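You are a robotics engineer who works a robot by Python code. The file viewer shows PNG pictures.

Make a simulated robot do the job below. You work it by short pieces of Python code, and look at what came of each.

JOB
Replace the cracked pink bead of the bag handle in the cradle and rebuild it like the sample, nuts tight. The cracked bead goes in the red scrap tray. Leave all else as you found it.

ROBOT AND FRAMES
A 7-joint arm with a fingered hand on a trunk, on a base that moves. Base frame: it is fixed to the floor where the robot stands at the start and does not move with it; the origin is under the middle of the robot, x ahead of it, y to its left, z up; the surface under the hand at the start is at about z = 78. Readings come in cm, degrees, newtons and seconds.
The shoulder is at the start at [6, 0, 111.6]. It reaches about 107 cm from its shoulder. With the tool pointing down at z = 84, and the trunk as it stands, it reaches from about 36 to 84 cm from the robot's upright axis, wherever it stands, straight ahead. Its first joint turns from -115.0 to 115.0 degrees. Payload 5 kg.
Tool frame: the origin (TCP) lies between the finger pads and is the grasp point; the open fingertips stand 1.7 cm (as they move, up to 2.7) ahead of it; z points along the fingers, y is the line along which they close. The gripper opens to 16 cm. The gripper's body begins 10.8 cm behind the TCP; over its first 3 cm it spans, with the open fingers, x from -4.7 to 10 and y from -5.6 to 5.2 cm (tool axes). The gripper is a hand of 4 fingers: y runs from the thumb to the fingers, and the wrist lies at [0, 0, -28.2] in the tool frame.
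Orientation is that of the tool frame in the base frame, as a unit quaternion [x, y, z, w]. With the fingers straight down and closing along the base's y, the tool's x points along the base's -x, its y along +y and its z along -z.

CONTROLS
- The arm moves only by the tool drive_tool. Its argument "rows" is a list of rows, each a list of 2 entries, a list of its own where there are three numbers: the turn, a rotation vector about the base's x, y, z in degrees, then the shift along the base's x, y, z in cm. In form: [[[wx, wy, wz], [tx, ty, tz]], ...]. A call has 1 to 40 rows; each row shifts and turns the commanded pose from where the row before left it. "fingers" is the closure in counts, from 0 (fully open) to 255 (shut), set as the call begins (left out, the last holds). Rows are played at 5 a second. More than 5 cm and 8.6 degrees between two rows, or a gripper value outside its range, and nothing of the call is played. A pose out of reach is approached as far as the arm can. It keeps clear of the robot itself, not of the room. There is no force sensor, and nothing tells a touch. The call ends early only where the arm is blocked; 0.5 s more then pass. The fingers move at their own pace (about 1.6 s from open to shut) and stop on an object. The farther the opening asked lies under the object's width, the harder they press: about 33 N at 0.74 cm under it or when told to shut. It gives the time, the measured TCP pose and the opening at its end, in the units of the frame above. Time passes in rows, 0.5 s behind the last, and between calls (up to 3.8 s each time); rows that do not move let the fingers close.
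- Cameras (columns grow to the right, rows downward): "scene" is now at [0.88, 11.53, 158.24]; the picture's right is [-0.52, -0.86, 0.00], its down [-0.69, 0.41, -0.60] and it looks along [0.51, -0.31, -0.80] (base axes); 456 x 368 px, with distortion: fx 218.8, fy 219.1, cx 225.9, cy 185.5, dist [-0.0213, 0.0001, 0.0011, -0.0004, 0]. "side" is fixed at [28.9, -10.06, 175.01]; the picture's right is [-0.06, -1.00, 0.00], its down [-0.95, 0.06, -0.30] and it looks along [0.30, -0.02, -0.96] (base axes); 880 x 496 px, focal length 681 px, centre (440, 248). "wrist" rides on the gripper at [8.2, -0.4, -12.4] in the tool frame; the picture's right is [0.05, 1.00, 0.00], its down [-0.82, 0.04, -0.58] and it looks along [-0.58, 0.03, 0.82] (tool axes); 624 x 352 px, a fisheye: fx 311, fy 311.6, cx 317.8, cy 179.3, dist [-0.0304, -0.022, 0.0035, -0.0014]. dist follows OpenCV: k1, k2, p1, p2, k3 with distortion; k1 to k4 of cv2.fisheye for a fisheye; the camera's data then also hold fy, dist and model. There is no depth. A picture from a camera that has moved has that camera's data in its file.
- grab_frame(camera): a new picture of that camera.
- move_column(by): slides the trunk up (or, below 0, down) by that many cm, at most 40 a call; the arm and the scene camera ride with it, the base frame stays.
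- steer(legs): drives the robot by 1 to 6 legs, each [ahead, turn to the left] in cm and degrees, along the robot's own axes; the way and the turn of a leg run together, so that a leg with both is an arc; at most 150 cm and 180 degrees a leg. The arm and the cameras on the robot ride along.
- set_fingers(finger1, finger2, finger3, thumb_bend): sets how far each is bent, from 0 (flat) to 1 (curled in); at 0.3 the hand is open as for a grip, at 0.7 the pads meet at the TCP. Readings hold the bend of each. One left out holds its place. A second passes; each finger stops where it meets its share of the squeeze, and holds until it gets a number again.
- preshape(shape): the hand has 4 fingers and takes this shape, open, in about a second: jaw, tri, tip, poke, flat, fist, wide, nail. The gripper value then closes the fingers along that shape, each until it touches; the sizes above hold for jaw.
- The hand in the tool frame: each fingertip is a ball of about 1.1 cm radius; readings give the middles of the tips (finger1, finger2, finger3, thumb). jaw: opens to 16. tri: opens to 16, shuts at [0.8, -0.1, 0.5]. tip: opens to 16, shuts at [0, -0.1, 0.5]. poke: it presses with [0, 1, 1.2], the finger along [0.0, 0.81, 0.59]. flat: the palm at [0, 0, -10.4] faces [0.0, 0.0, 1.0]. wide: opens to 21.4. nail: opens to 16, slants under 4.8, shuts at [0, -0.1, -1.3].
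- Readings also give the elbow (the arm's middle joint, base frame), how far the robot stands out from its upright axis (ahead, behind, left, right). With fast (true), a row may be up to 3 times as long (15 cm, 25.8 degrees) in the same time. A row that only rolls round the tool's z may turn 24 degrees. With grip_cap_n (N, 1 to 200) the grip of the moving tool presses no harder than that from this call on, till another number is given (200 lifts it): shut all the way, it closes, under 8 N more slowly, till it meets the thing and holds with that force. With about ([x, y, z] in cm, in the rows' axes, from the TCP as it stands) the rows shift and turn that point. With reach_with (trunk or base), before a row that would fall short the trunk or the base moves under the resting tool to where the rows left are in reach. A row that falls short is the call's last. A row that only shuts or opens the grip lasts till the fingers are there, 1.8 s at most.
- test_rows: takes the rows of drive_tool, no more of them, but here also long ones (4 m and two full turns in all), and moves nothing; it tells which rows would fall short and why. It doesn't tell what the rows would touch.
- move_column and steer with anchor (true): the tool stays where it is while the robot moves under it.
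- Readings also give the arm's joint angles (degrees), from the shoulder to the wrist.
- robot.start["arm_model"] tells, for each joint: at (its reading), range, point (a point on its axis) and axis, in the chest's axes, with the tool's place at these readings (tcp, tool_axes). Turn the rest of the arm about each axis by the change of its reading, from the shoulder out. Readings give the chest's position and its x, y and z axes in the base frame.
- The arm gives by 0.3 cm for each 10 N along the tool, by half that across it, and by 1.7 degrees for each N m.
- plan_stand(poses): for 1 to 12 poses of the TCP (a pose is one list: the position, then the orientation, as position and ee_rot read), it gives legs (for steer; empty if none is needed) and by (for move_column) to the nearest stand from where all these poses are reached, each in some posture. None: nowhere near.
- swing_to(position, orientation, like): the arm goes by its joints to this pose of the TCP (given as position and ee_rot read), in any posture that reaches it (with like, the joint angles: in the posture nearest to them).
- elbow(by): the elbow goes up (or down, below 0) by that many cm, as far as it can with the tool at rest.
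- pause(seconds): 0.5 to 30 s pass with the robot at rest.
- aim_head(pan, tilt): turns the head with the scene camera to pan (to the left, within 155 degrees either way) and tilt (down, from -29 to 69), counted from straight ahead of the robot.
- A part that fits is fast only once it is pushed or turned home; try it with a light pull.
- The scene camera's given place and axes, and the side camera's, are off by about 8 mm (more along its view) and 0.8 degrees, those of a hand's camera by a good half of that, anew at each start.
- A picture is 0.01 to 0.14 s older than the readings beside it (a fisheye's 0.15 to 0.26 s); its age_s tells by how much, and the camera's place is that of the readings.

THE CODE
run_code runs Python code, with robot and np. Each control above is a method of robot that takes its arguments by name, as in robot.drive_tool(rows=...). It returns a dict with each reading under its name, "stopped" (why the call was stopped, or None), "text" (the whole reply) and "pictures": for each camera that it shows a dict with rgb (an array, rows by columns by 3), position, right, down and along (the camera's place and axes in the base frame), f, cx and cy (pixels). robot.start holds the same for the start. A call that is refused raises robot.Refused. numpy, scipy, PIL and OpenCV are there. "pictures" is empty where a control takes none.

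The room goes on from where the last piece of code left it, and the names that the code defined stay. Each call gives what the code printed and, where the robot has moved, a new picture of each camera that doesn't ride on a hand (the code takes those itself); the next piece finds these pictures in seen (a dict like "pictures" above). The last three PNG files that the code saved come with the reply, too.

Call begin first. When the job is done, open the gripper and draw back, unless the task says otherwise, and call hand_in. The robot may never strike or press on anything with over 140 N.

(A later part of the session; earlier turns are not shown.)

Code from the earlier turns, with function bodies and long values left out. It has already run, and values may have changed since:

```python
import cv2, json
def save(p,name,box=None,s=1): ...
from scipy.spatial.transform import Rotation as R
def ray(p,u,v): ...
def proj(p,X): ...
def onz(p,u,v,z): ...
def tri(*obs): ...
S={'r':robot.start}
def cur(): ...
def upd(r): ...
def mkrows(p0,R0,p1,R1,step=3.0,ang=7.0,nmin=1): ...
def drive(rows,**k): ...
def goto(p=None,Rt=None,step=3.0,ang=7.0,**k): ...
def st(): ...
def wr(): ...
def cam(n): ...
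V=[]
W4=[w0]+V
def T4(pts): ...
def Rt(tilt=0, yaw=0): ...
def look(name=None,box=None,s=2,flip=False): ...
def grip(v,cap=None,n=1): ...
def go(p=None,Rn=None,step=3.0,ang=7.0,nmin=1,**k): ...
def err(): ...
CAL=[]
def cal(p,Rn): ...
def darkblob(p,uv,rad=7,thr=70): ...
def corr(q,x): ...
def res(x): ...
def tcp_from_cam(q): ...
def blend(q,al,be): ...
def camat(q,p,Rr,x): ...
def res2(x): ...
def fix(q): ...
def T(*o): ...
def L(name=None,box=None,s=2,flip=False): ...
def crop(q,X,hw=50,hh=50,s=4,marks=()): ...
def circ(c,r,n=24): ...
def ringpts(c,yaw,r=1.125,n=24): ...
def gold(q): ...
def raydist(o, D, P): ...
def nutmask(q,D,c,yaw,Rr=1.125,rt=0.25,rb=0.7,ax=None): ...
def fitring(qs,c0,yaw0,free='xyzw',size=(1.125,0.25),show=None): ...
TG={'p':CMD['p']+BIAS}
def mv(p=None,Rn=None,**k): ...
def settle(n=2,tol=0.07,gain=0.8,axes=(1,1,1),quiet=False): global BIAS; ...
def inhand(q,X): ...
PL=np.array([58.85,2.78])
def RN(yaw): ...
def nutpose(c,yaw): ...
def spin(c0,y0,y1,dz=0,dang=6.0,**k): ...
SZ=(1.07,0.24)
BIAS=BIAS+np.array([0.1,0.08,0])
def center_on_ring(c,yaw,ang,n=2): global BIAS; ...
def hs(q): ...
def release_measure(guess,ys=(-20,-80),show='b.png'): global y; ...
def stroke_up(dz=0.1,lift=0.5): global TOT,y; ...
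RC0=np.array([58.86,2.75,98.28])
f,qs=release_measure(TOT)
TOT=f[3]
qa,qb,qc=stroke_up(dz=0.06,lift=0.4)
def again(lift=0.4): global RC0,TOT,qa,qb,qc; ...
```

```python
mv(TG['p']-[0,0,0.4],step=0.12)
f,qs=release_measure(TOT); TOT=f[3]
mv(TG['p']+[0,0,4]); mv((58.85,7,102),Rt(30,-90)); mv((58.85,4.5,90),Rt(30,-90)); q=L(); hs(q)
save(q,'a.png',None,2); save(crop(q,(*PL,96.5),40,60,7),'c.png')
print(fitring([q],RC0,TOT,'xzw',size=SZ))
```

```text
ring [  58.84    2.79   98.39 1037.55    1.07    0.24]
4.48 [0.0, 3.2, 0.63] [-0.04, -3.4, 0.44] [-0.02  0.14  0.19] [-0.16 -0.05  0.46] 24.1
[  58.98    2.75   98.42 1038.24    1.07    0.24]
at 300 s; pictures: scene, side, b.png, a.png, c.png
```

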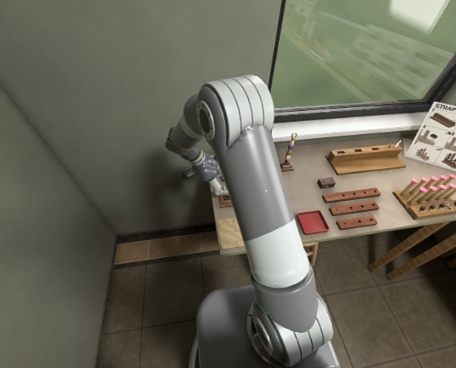

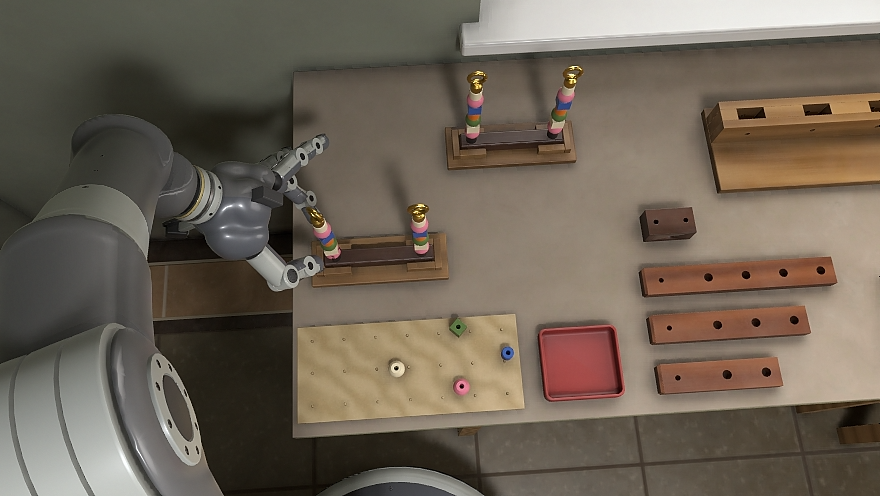

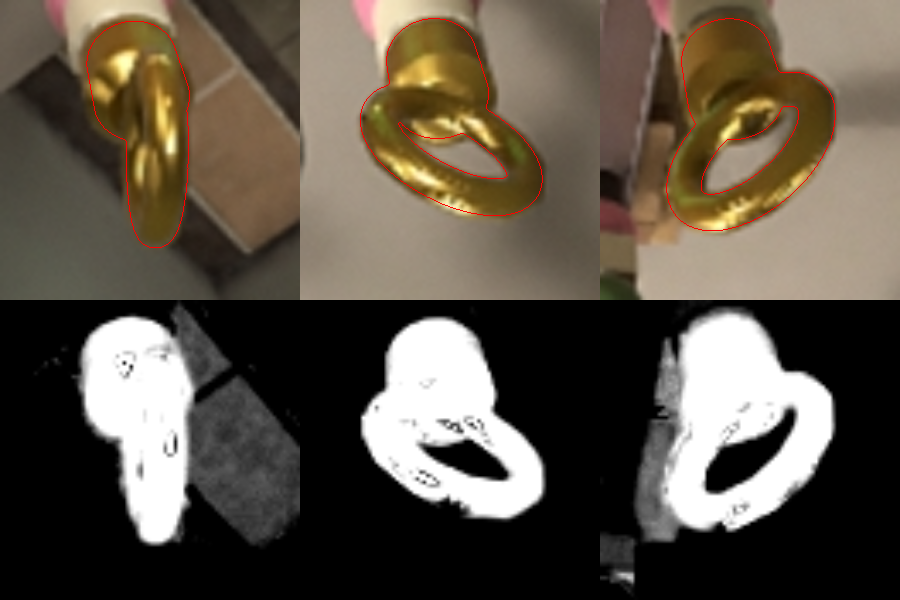

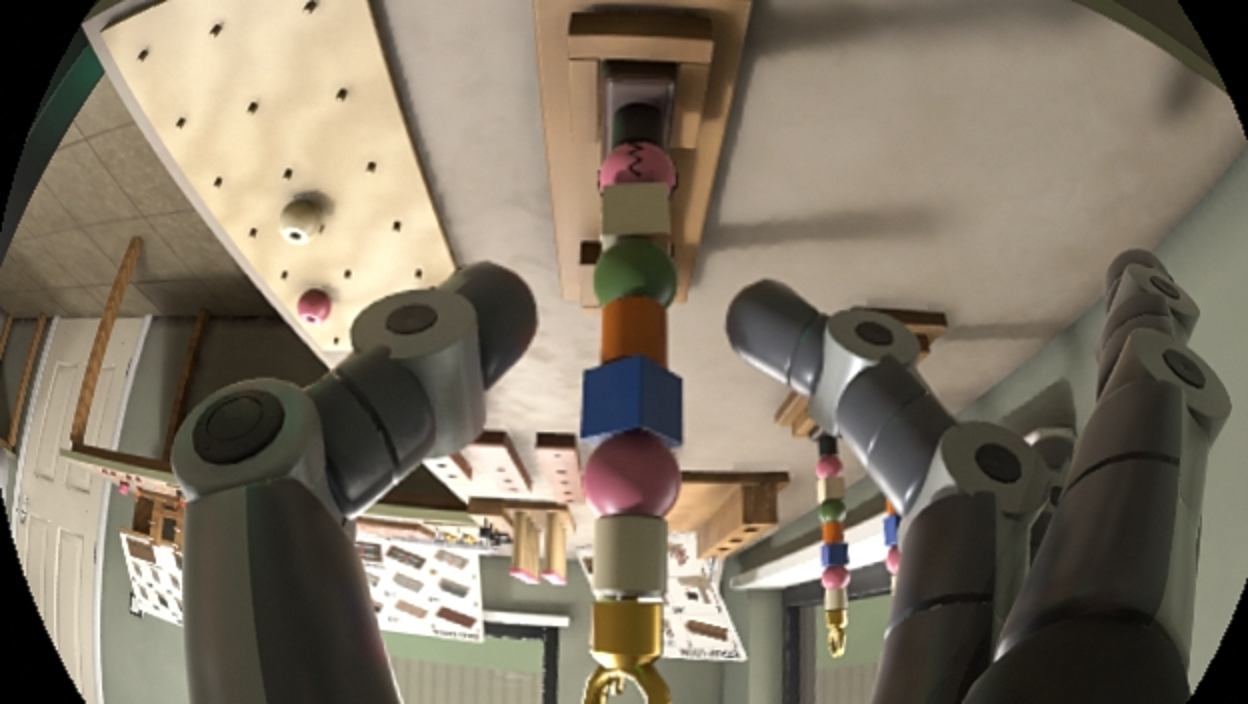

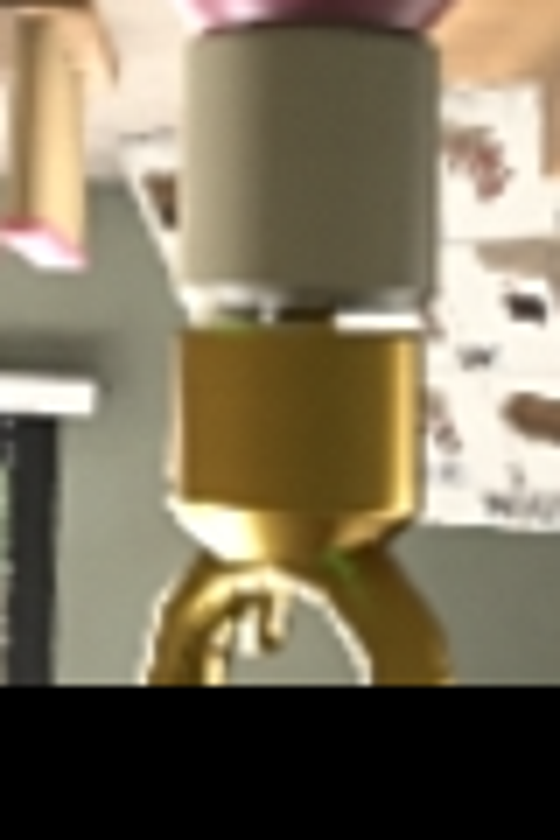

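```python
def shift(qa,qb,box=(283,82,325,118)):
    g=lambda q: cv2.resize(q['rgb'][box[1]-8:box[3]+8,box[0]-8:box[2]+8].astype(np.float32),None,fx=8,fy=8,interpolation=cv2.INTER_CUBIC)
    A,B=g(qa),g(qb); m=cv2.matchTemplate(B,A[64:-64,64:-64],cv2.TM_CCOEFF_NORMED); j,i=np.unravel_index(m.argmax(),m.shape)
    return (i-64)/8,(j-64)/8
print('last',shift(qb,qc))
mv((58.85,7,102),Rt(30,-90)); y=-90; mv(*nutpose(RC0+[0,0,4],y)); mv(*nutpose(RC0,y),step=1); q=settle(n=1)
qa,qb,qc=stroke_up(dz=0.04,lift=0.5); s=shift(qb,qc); print(TOT,s)
for k in range(2):
    if s[1]<-0.9: break
    again(0.5); s=shift(qb,qc); print('shift',s)
```

```text
last (np.float64(-0.125), np.float64(-0.375))
err [0.05 0.06 0.06] [-0.14  0.13 -0.27] bias [ 0.29 -0.08 -0.46]
ring in hand [-0.04  0.01  0.45] bias [ 0.18 -0.15 -0.42]
0.0 [-0.03, 0.65, 0.47] [-0.08, -1.07, 0.24] [ 0.21  0.05 -0.01] [-0.12 -0.07  0.19] 39.1
0.0 [-0.06, 0.49, 0.48] [0.03, -1.13, 0.3] [0.2  0.05 0.11] [-0.42  0.15  0.14] -149.1
0.0 [-0.06, 0.49, 0.48] [0.03, -1.13, 0.3] [ 0.11  0.02 -0.07] [-0.51  0.13  0.15] -149.4
1216.0 (np.float64(-0.5), np.float64(0.0))
ring [  58.83    2.76   98.44 1216.28    1.07    0.24]
ring in hand [-0.   -0.04  0.51] bias [ 0.33 -0.12 -0.4 ]
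0.0 [0.01, 0.79, 0.54] [0.04, -1.0, 0.32] [ 0.13 -0.05  0.03] [0.11 0.05 0.11] 39.8
0.0 [-0.02, 0.63, 0.49] [0.02, -0.9, 0.31] [-0.16  0.01  0.06] [-0.53  0.07  0.02] -149.4
0.0 [-0.02, 0.63, 0.49] [0.02, -0.9, 0.31] [ 0.08 -0.07 -0.25] [-0.47  0.12  0.17] -149.5
1396.0 [58.86  2.75 98.49]
shift (np.float64(0.625), np.float64(0.0))
ring [  58.84    2.72   98.49 1397.73    1.07    0.24]
ring in hand [-0.05  0.03  0.53] bias [ 0.33 -0.18 -0.49]
0.0 [-0.01, 0.73, 0.61] [-0.03, -1.05, 0.39] [ 0.17 -0.02  0.07] [-0.08  0.09  0.04] 38.5
0.0 [-0.02, 0.54, 0.57] [-0.03, -1.01, 0.24] [0.02 0.1  0.12] [-0.35 -0.02  0.13] -149.5
0.0 [-0.06, 0.52, 0.64] [-0.03, -1.01, 0.24] [0.11 0.09 0.03] [-0.24  0.01  0.3 ] -149.5
1576.0 [58.86  2.75 98.53]
shift (np.float64(0.25), np.float64(-1.875))
at 376 s; pictures: scene, side, b.png, a.png
```

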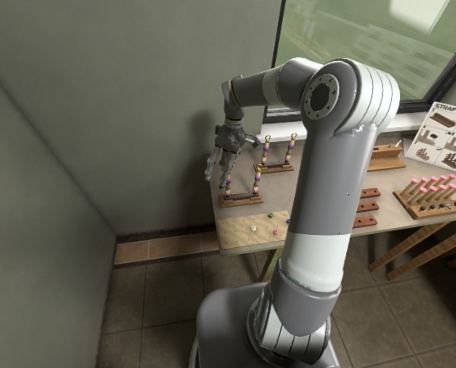

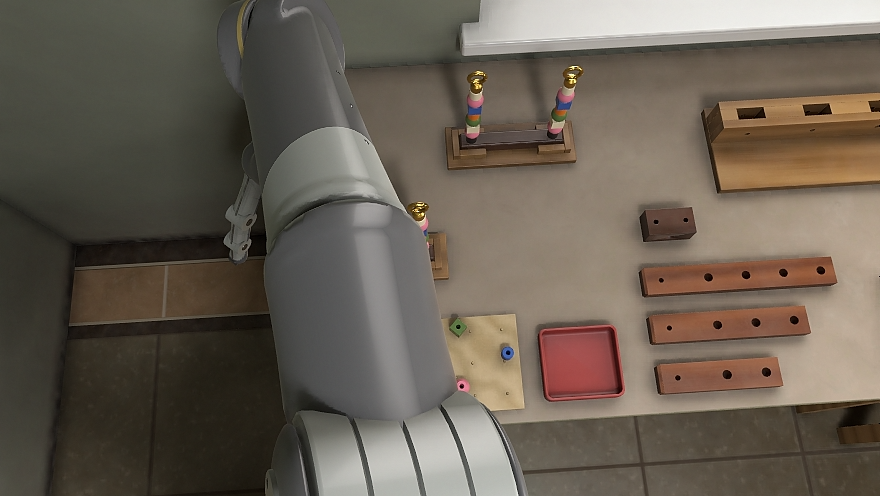

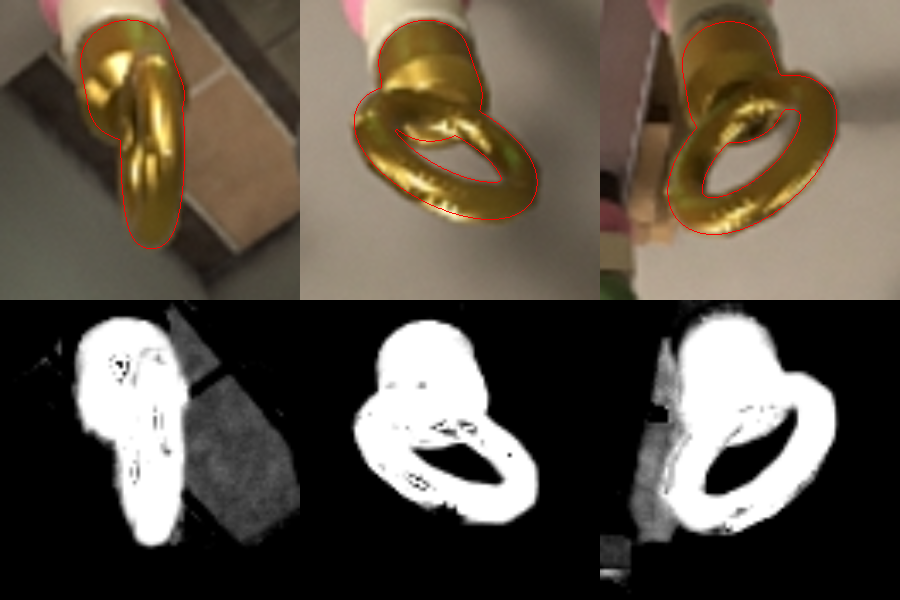

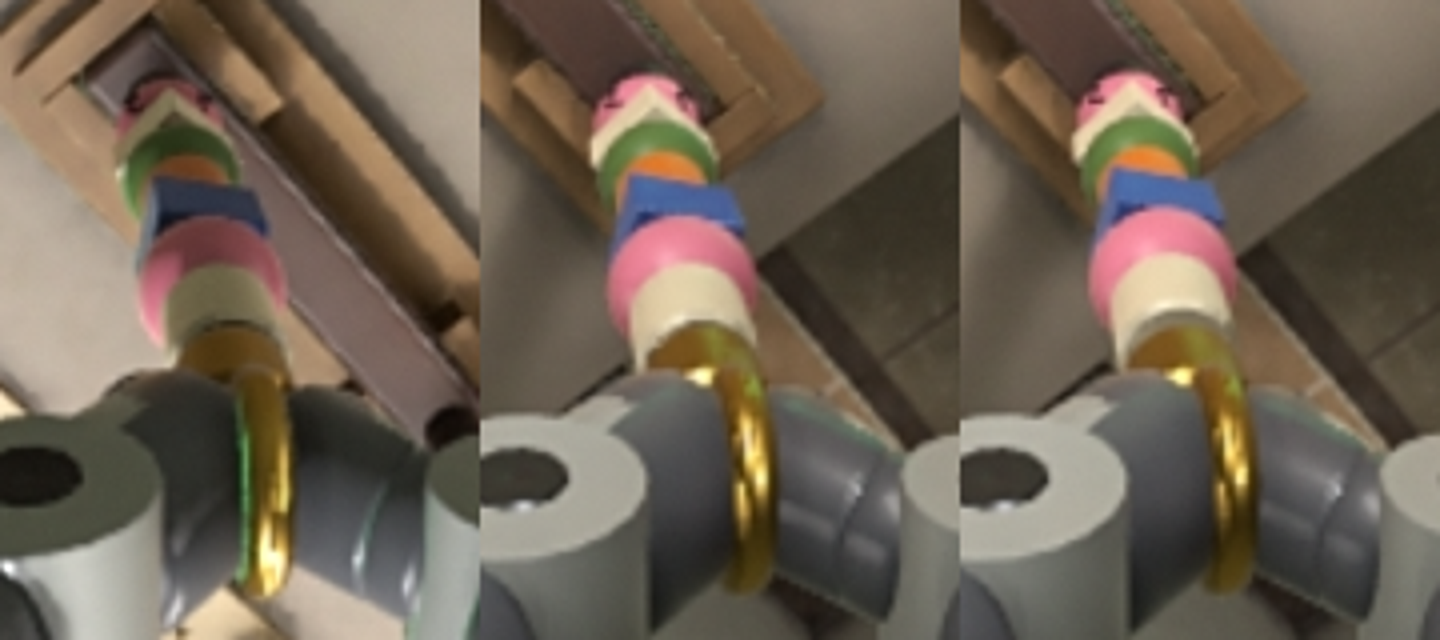

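```python
NUT_REF=(qa,qb,qc)
ims=[]
for dz in (0.5,0.8,1.5):
    mv(TG['p']+[0,0,dz],step=0.2); q=L(); hs(q); ims.append(q['rgb'][40:200,250:370])
save(np.hstack(ims),'a.png',None,4); QN=q
```

```text
0.0 [-0.06, 0.52, 0.64] [-0.03, -1.01, 0.24] [ 0.18  0.02 -0.17] [-0.23  0.08  0.28] -149.8
0.0 [-0.06, 0.52, 0.64] [-0.03, -1.01, 0.24] [-0.02  0.03 -0.02] [-0.2   0.06  0.31] -150.5
0.0 [-0.06, 0.52, 0.64] [-0.03, -1.01, 0.24] [ 0.07  0.02 -0.02] [-0.27  0.04  0.32] -151.6
at 381 s; pictures: scene, side, a.png
```

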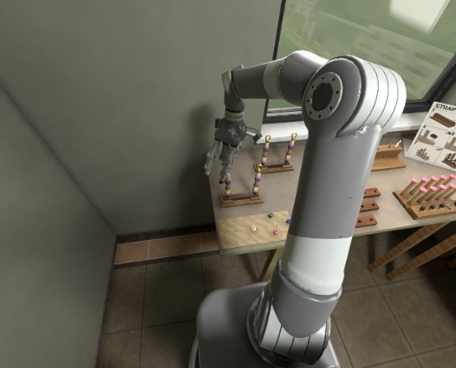

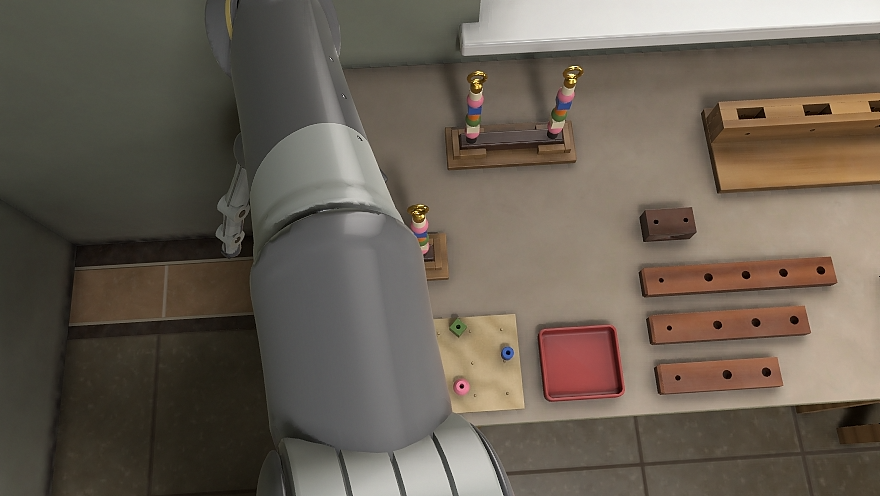

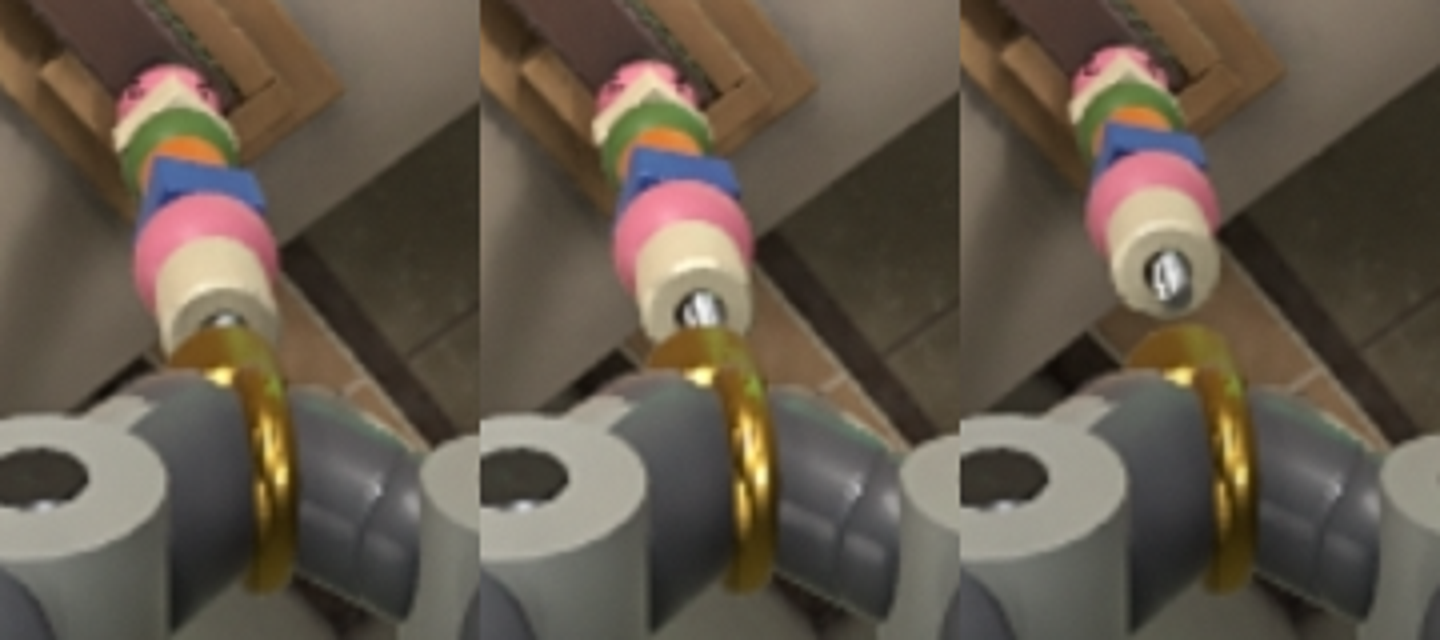

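```python
def T4(pts): return tri(*[(fix(W4[i]),q[0]/2-0.25,q[1]/2-0.25) for i,q in enumerate(pts) if q and i>0])
print('table corner',T4([None,(797,441),(781,501),(654,503)]))
print('table corner near',tri((fix(V[1]),889/2,31/2),(fix(V[2]),703/2,5/2),(fix(CAL[0]),430,35),(fix(CAL[11]),527,1439-1408)))
print('mat corner',T4([None,(506,45),(509,164),(342,174)]))
print('mat corner2',T4([None,(872,73),(855,186),(682,176)]))
print('cradle corner',T4([None,(842,134),(824,241),(650,234)]),T4([None,(614,114),(611,228),(438,228)]))
print('tray',T4([None,None,(470,28),(303,53)]),T4([None,(469,17),(473,138),(311,153)]))
PHI=-11.5; NP=np.array([60.,-28.])
mv(TG['p']+[0,0,4]); mv(*nutpose((*NP,106),40)); mv(*nutpose((*NP,84),40)); q=settle(n=1); hs(q)
save(q,'a.png',None,2)
```

```text
table corner (array([91.13,  9.57, 78.27]), [0.11, 0.1, 0.06])
table corner near (array([34.36,  9.6 , 77.8 ]), [0.05, 0.04, 0.2, 0.2])
mat corner (array([ 49.37, -22.41,  78.66]), [0.13, 0.07, 0.12])
mat corner2 (array([49.37,  8.8 , 77.99]), [0.32, 0.07, 0.35])
cradle corner (array([55.08,  6.54, 78.61]), [0.03, 0.09, 0.11]) (array([ 55.43, -13.31,  78.02]), [0.08, 0.04, 0.04])
tray (array([ 37.27, -25.73,  78.05]), [0.12, 0.12]) (array([ 46.86, -25.43,  79.02]), [0.23, 0.05, 0.24])
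err [ 0.14 -0.07  0.03] [-0.14  0.17 -0.11] bias [ 0.35 -0.14 -0.61]
0.0 [-0.06, 0.52, 0.64] [-0.03, -1.01, 0.24] [ 0.14 -0.07  0.03] [-0.    0.2   0.15] -156.4
at 389 s; pictures: scene, side, a.png
```

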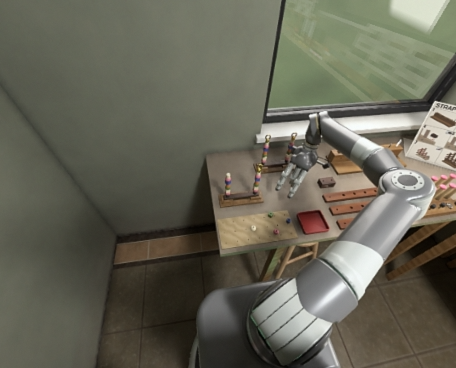

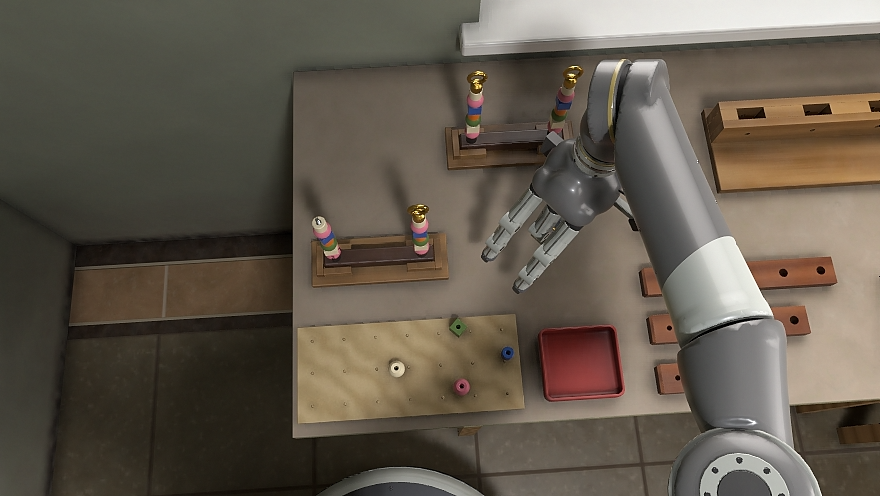

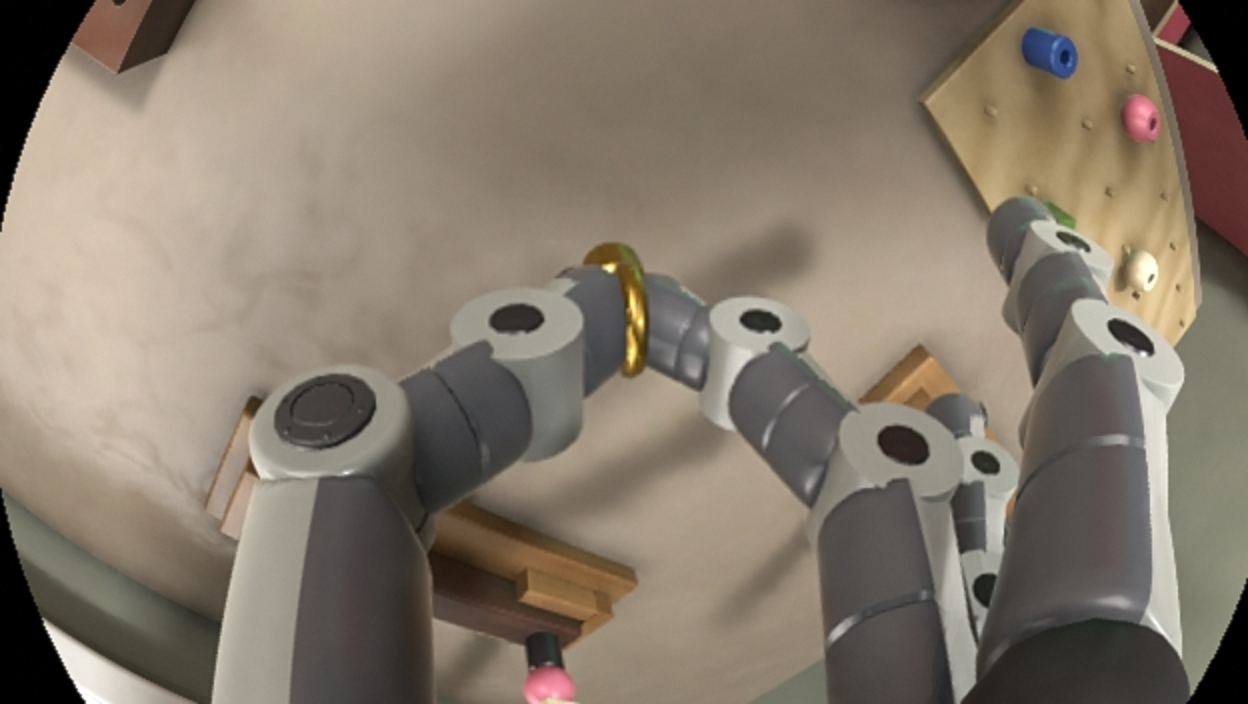

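```python
ims=[]
for z in (81.3,80.8,80.6,80.45):
    mv(*nutpose((*NP,z),40),step=0.5); q=L(); print(z,end=' '); hs(q); ims.append(q['rgb'][95:200,265:385])
save(np.hstack(ims),'a.png',None,3)
```

```text
81.3 0.0 [-0.06, 0.52, 0.64] [-0.03, -1.01, 0.24] [ 0.08 -0.01  0.09] [0.   0.16 0.14] -155.2
80.8 0.0 [-0.06, 0.52, 0.64] [-0.03, -1.01, 0.24] [ 0.1  -0.01  0.06] [-0.05  0.16  0.19] -155.0
80.6 0.0 [-0.06, 0.52, 0.64] [-0.03, -1.01, 0.24] [0.04 0.   0.05] [-0.04  0.16  0.19] -155.0
80.45 0.0 [-0.06, 0.52, 0.64] [-0.03, -1.01, 0.24] [0.02 0.04 0.09] [-0.02  0.18  0.18] -155.0
at 394 s; pictures: scene, side, a.png
```

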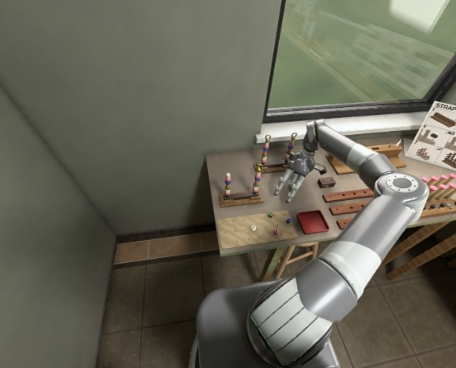

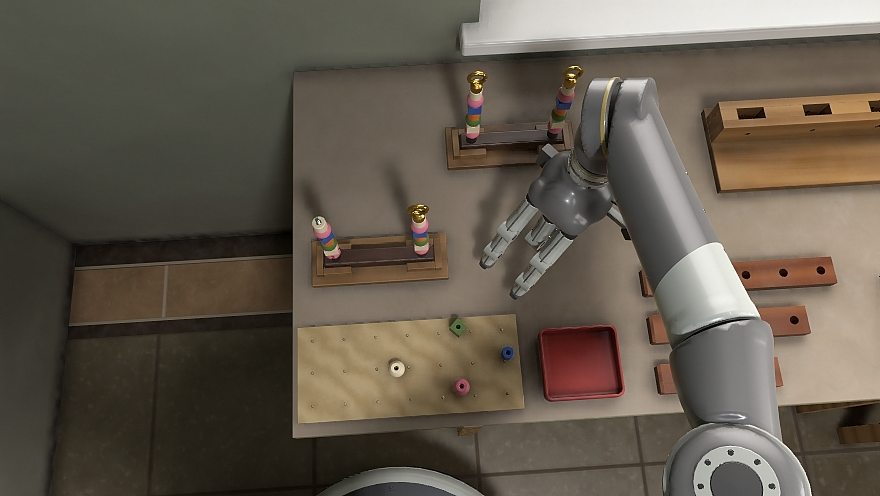

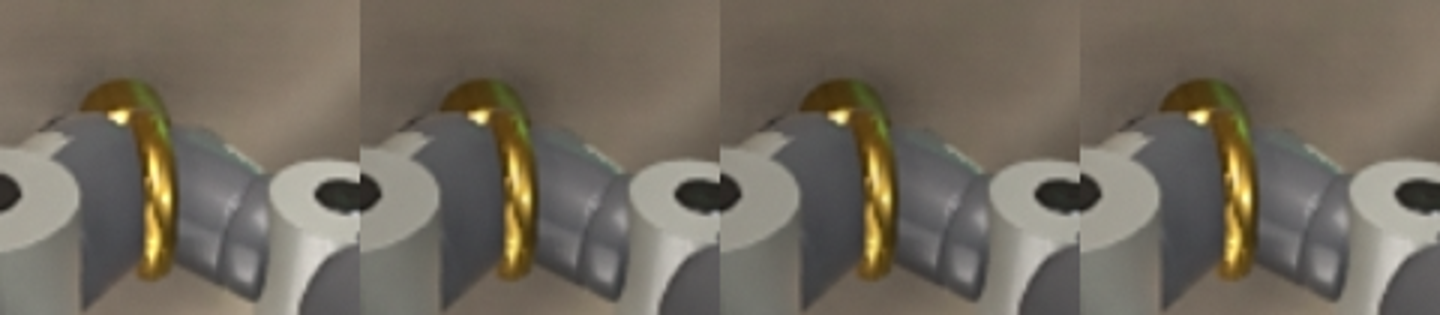

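```python
ims=[]
for z in (80.3,80.15):
    mv(*nutpose((*NP,z),40),step=0.5); q=L(); print(z,end=' '); hs(q); ims.append(q['rgb'][95:200,265:385])
    if (q['p']-TG['p'])[2]>0.22: break
save(np.hstack(ims),'a.png',None,3)
```

```text
80.3 0.0 [-0.06, 0.52, 0.64] [-0.03, -1.01, 0.24] [0.06 0.01 0.25] [0.09 0.08 0.2 ] -154.9
at 395 s; pictures: scene, side, a.png
```

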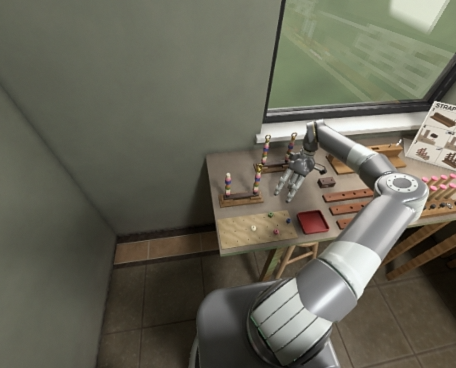

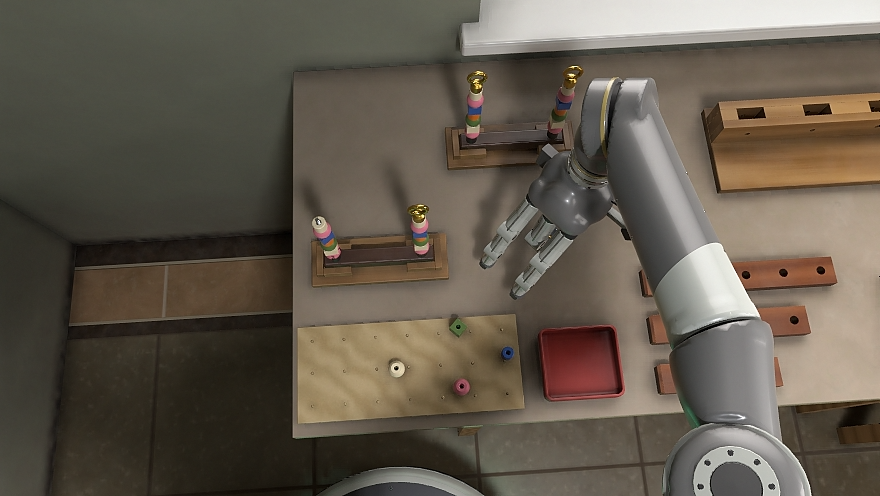

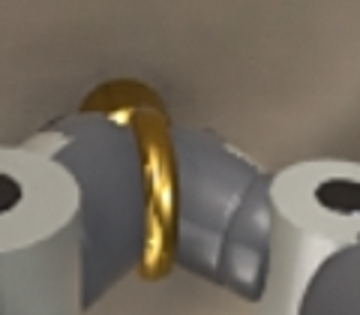

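```python
mv(*nutpose((*NP,80.44),40)); ims=[]
for v in (247,239,225,185):
    grip(v,None,2); q=L(); ims.append(q['rgb'][95:200,255:375])
save(np.hstack(ims),'a.png',None,3)
f=fitring([q],np.array([*NP,80.55]),128,'xyw',size=SZ,show='b.png'); print(f); NUTP=f
```

```text
[ 60.01 -28.03  80.55 129.4    1.07   0.24]
at 401 s; pictures: scene, side, a.png, b.png
```

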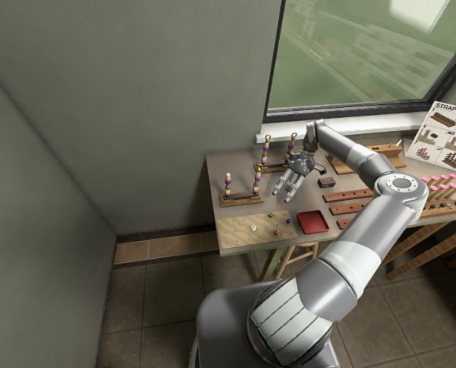

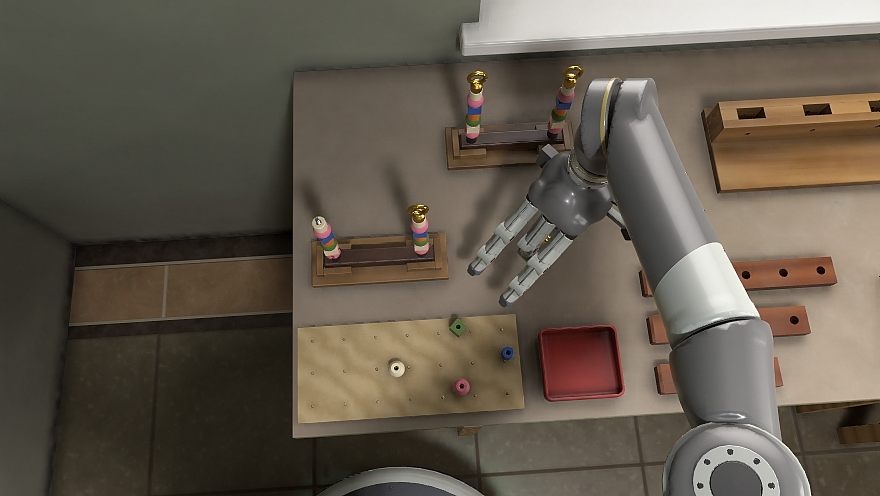

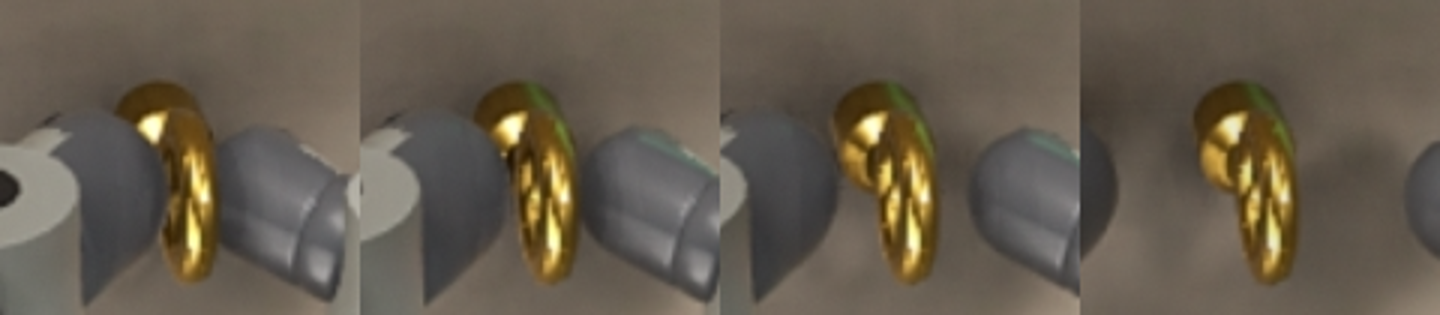

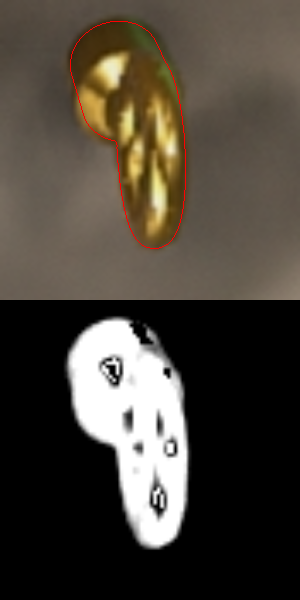

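```python
mv(TG['p']+[0,0,5],step=1.5); mv(TG['p']+[0,0,21]); 
q=fix(CAL[2])
for u,v in [(715,7),(826,22),(595,106),(706,112),(812,124),(591,208),(696,213),(796,220),(588,298),(587,376),(677,380),(763,383),(587,442),(668,445),(587,496),(736,500)]: print(onz(q,u/2-.25,v/2-.25,78.55)[:2],end=' ')
mv((58.85,2.8,107),Rt(0,-60)); st()
r=upd(robot.elbow(by=15)); st()
mv((58.85,5,102),Rt(30,-90)); mv((58.85,4.2,96.5),Rt(30,-90)); q=settle(); st(); R1=q
save(q,'a.png',None,2); save(crop(q,(*PL,95.6),40,50,7,[circ((*PL,95.6),0.8)]),'b.png')
```

```text
[42.74  6.56] [47.23  6.6 ] [38.31  2.11] [42.76  2.13] [47.23  2.13] [38.28 -2.4 ] [42.78 -2.37] [47.23 -2.31] [38.24 -6.86] [ 38.25 -11.35] [ 42.78 -11.35] [ 47.22 -11.32] [ 38.28 -15.88] [ 42.72 -15.85] [ 38.29 -20.32] [ 47.27 -20.28] t 409.1 pos [58.8, 2.62, 107.17] rot [0.501, 0.865, -0.001, -0.001] w 4.28 J [51.6, 45.2, 83.8, 95.9, -75.4, 97.9, -21.5] elb [26.17, -19.23, 138.5]
t 411.1 pos [58.85, 2.88, 107.18] rot [0.5, 0.866, 0.001, -0.001] w 4.28 J [25.6, 20.4, 35.8, 96.0, -35.5, 80.1, -39.6] elb [22.17, -5.14, 146.35]
err [0.07 0.01 0.  ] [-0.13 -0.1  -0.14] bias [ 0.36 -0.03 -0.48]
t 415.4 pos [59.0, 4.22, 96.52] rot [0.683, 0.682, -0.184, 0.185] w 4.28 J [-1.8, 32.5, 22.5, 98.9, -66.6, 83.5, 20.3] elb [29.8, 2.67, 142.05]
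at 415 s; pictures: scene, side, a.png, b.png
```

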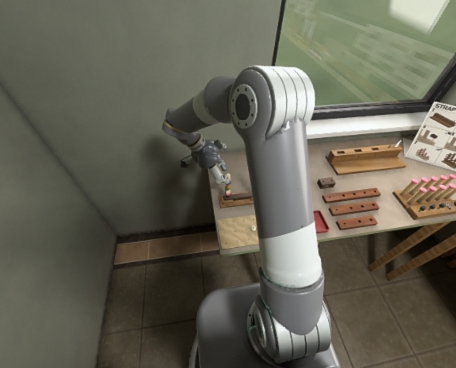

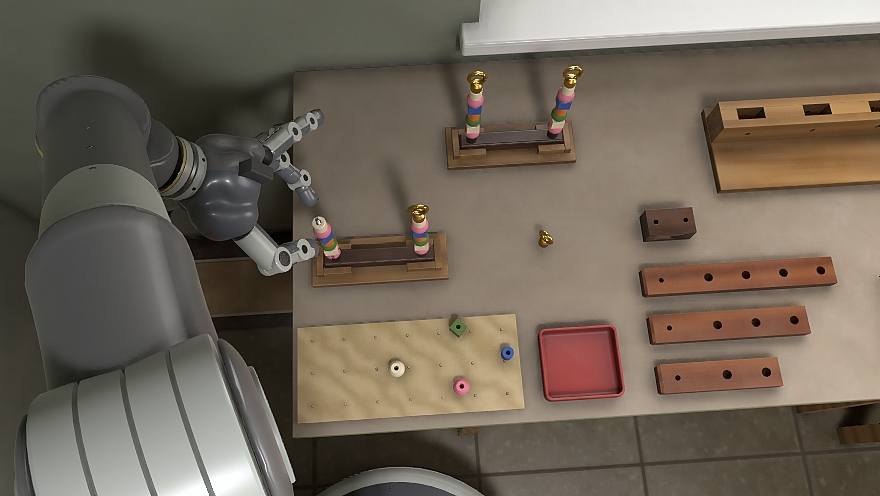

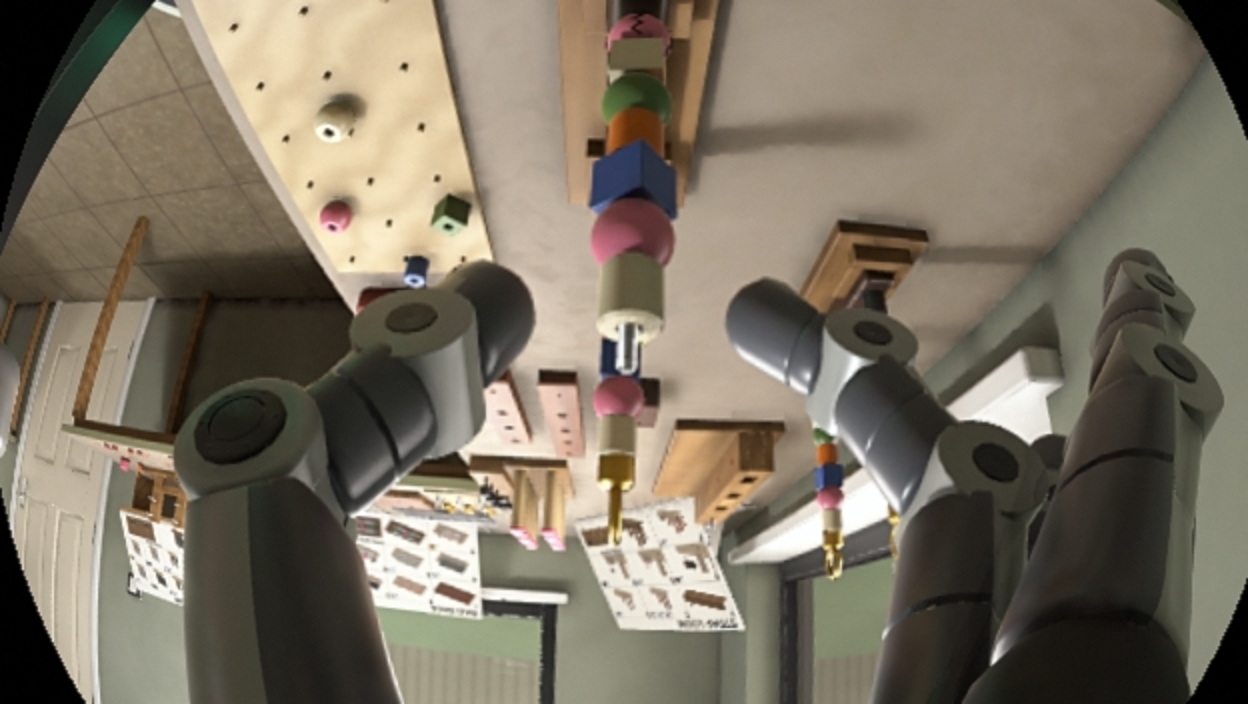

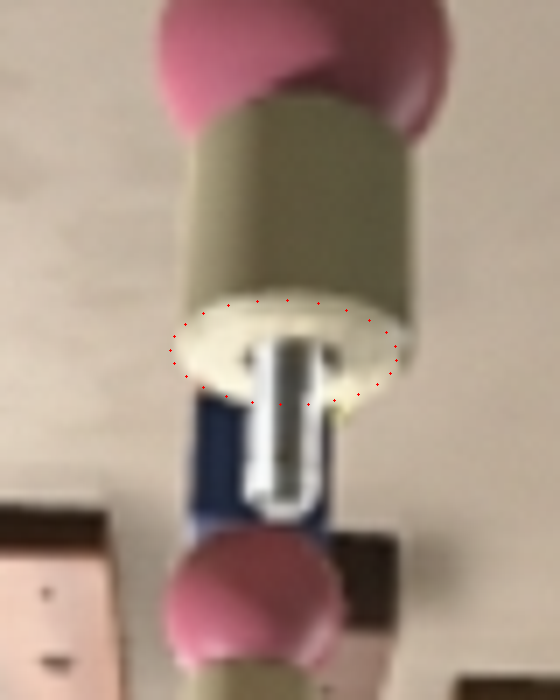

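```python
def RB(yaw=-90,tilt=30): return Rt(tilt,yaw)*R.from_euler('x',-2,degrees=True)
CB=np.array([0,0.0,0.5])
def bp(c,yaw=-90,tilt=30):
    Rn=RB(yaw,tilt); return np.array(c,float)-Rn.apply(CB),Rn
def rodpts(tip,r=0.22):
    return np.vstack([circ(tip,r*0.6,10),circ(np.array(tip)-[0,0,0.8],r,10),[tip]])
RT=np.array([58.85,2.78,96.7]); RQ=[]
mv(*bp((*PL,99.5)))
for yw in (-90,-45,0):
    mv(*bp((*PL,99.5),yw)); RQ.append(L())
mv(*bp((*PL,99.5),-90)); mv(*bp((*PL,99.5),-130)); RQ.append(L()); mv(*bp((*PL,99.5),-90))
save(np.vstack([np.hstack([crop(q,RT,22,25,8,[rodpts(RT)]) for q in RQ]),np.hstack([crop(q,RT,22,25,8) for q in RQ])]),'a.png')
SR=cam('side'); save(SR,'b.png',(295,200,345,250),14)
```

```text
at 428 s; pictures: scene, side, a.png, b.png
```

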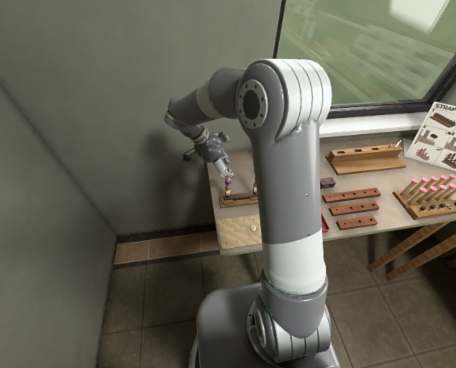

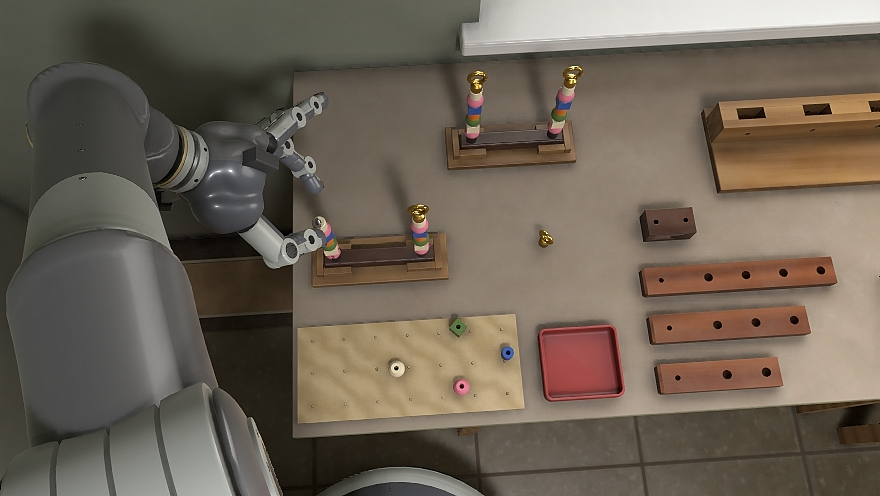

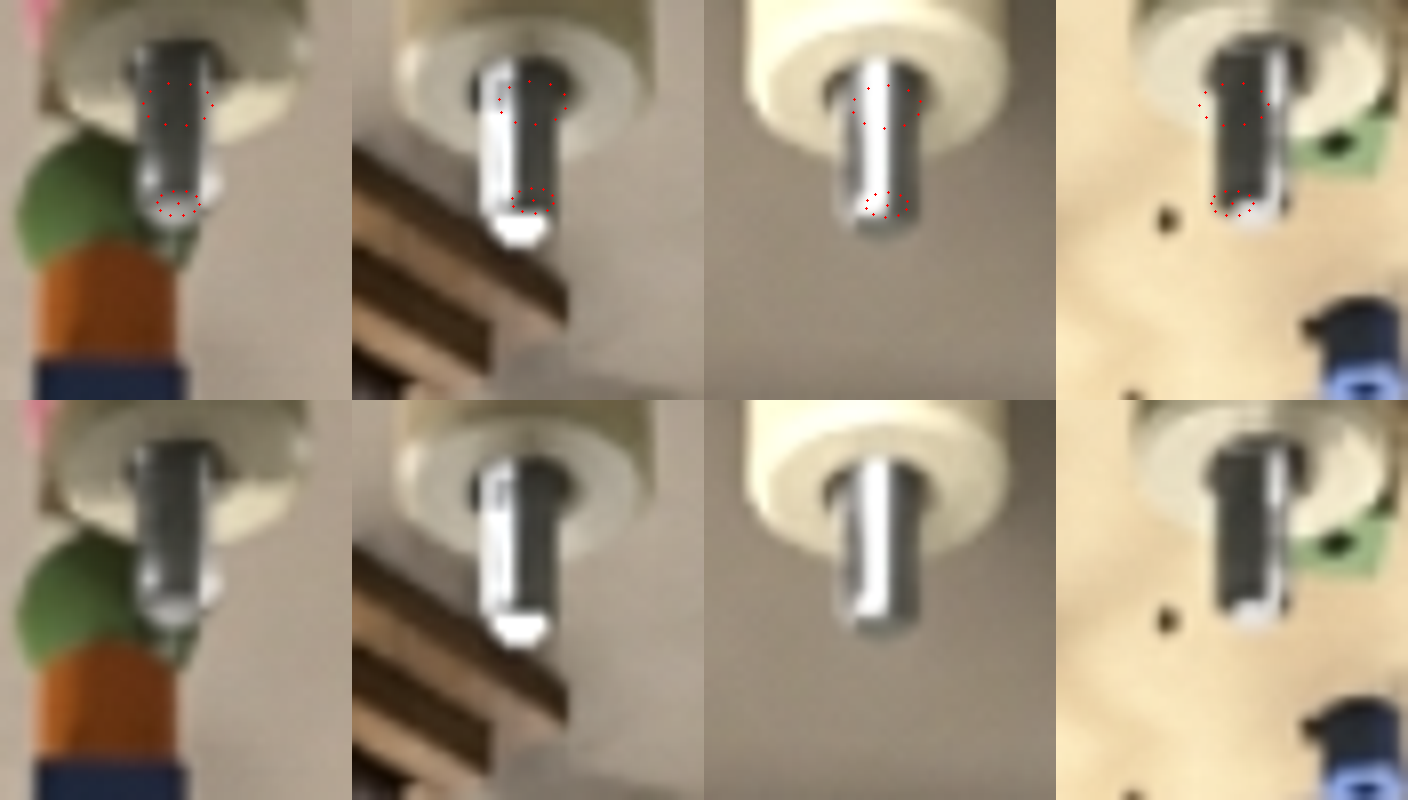

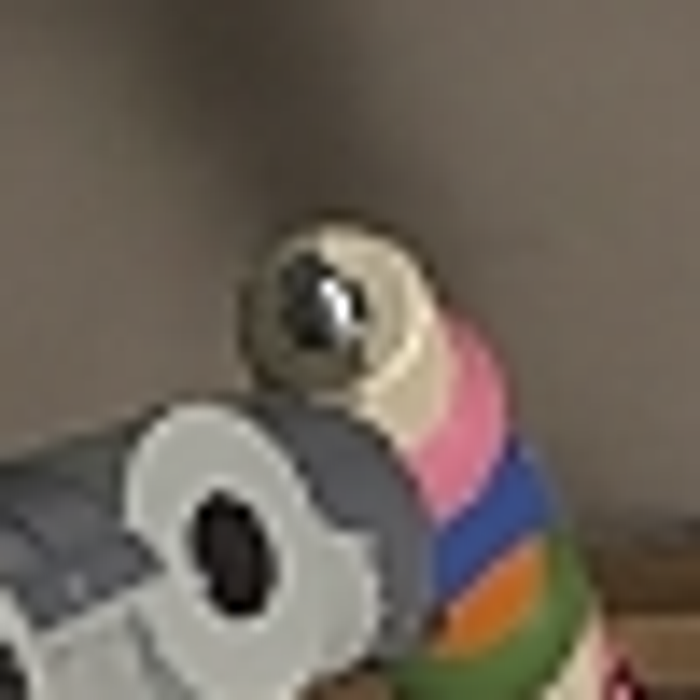

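```python
PL=np.array([58.85,2.76]); RT=np.array([*PL,96.8]); GH=0.45
ZC=dict(wcyl=94.7,pink=92.9,blue=91.1,orange=89.3,green=87.5,wcube=85.7,crack=83.9)
def axispts(xy,z0,z1,n=8): return np.c_[np.full(n,xy[0]),np.full(n,xy[1]),np.linspace(z0,z1,n)]
def handpts(q): 
    return np.array([q['p']+q['R'].apply(CB)])
def view(q,s=5): return cv2.resize(q['rgb'][100:220,255:375],None,fx=s,fy=s,interpolation=cv2.INTER_CUBIC)
grip(200,None,2)
mv(*bp((*PL,ZC['wcyl']+GH)),step=1.5); q0=settle()
r=grip(255,6,8); q1=L(); r=S['r']; print(r['gripper_width'],r['fingertips'],r['bend'])
upd(robot.pause(seconds=2)); r=S['r']; print(r['gripper_width'],r['fingertips'],r['bend'])
save(np.hstack([view(q0),view(q1)]),'a.png')
```

```text
err [-0.02 -0.05 -0.11] [-0.14 -0.18 -0.24] bias [ 0.44 -0.17 -0.45]
1.35 [[2.99, 9.61, 0.37], [-0.01, 1.64, 0.55], [-2.96, 10.42, 0.08], [-0.07, -1.89, 0.41]] [0.26, 0.67, 0.17, 0.67]
1.35 [[2.97, 9.55, 0.44], [-0.01, 1.64, 0.55], [-2.96, 10.42, 0.08], [-0.07, -1.89, 0.41]] [0.27, 0.67, 0.17, 0.67]
at 438 s; pictures: scene, side, a.png
```

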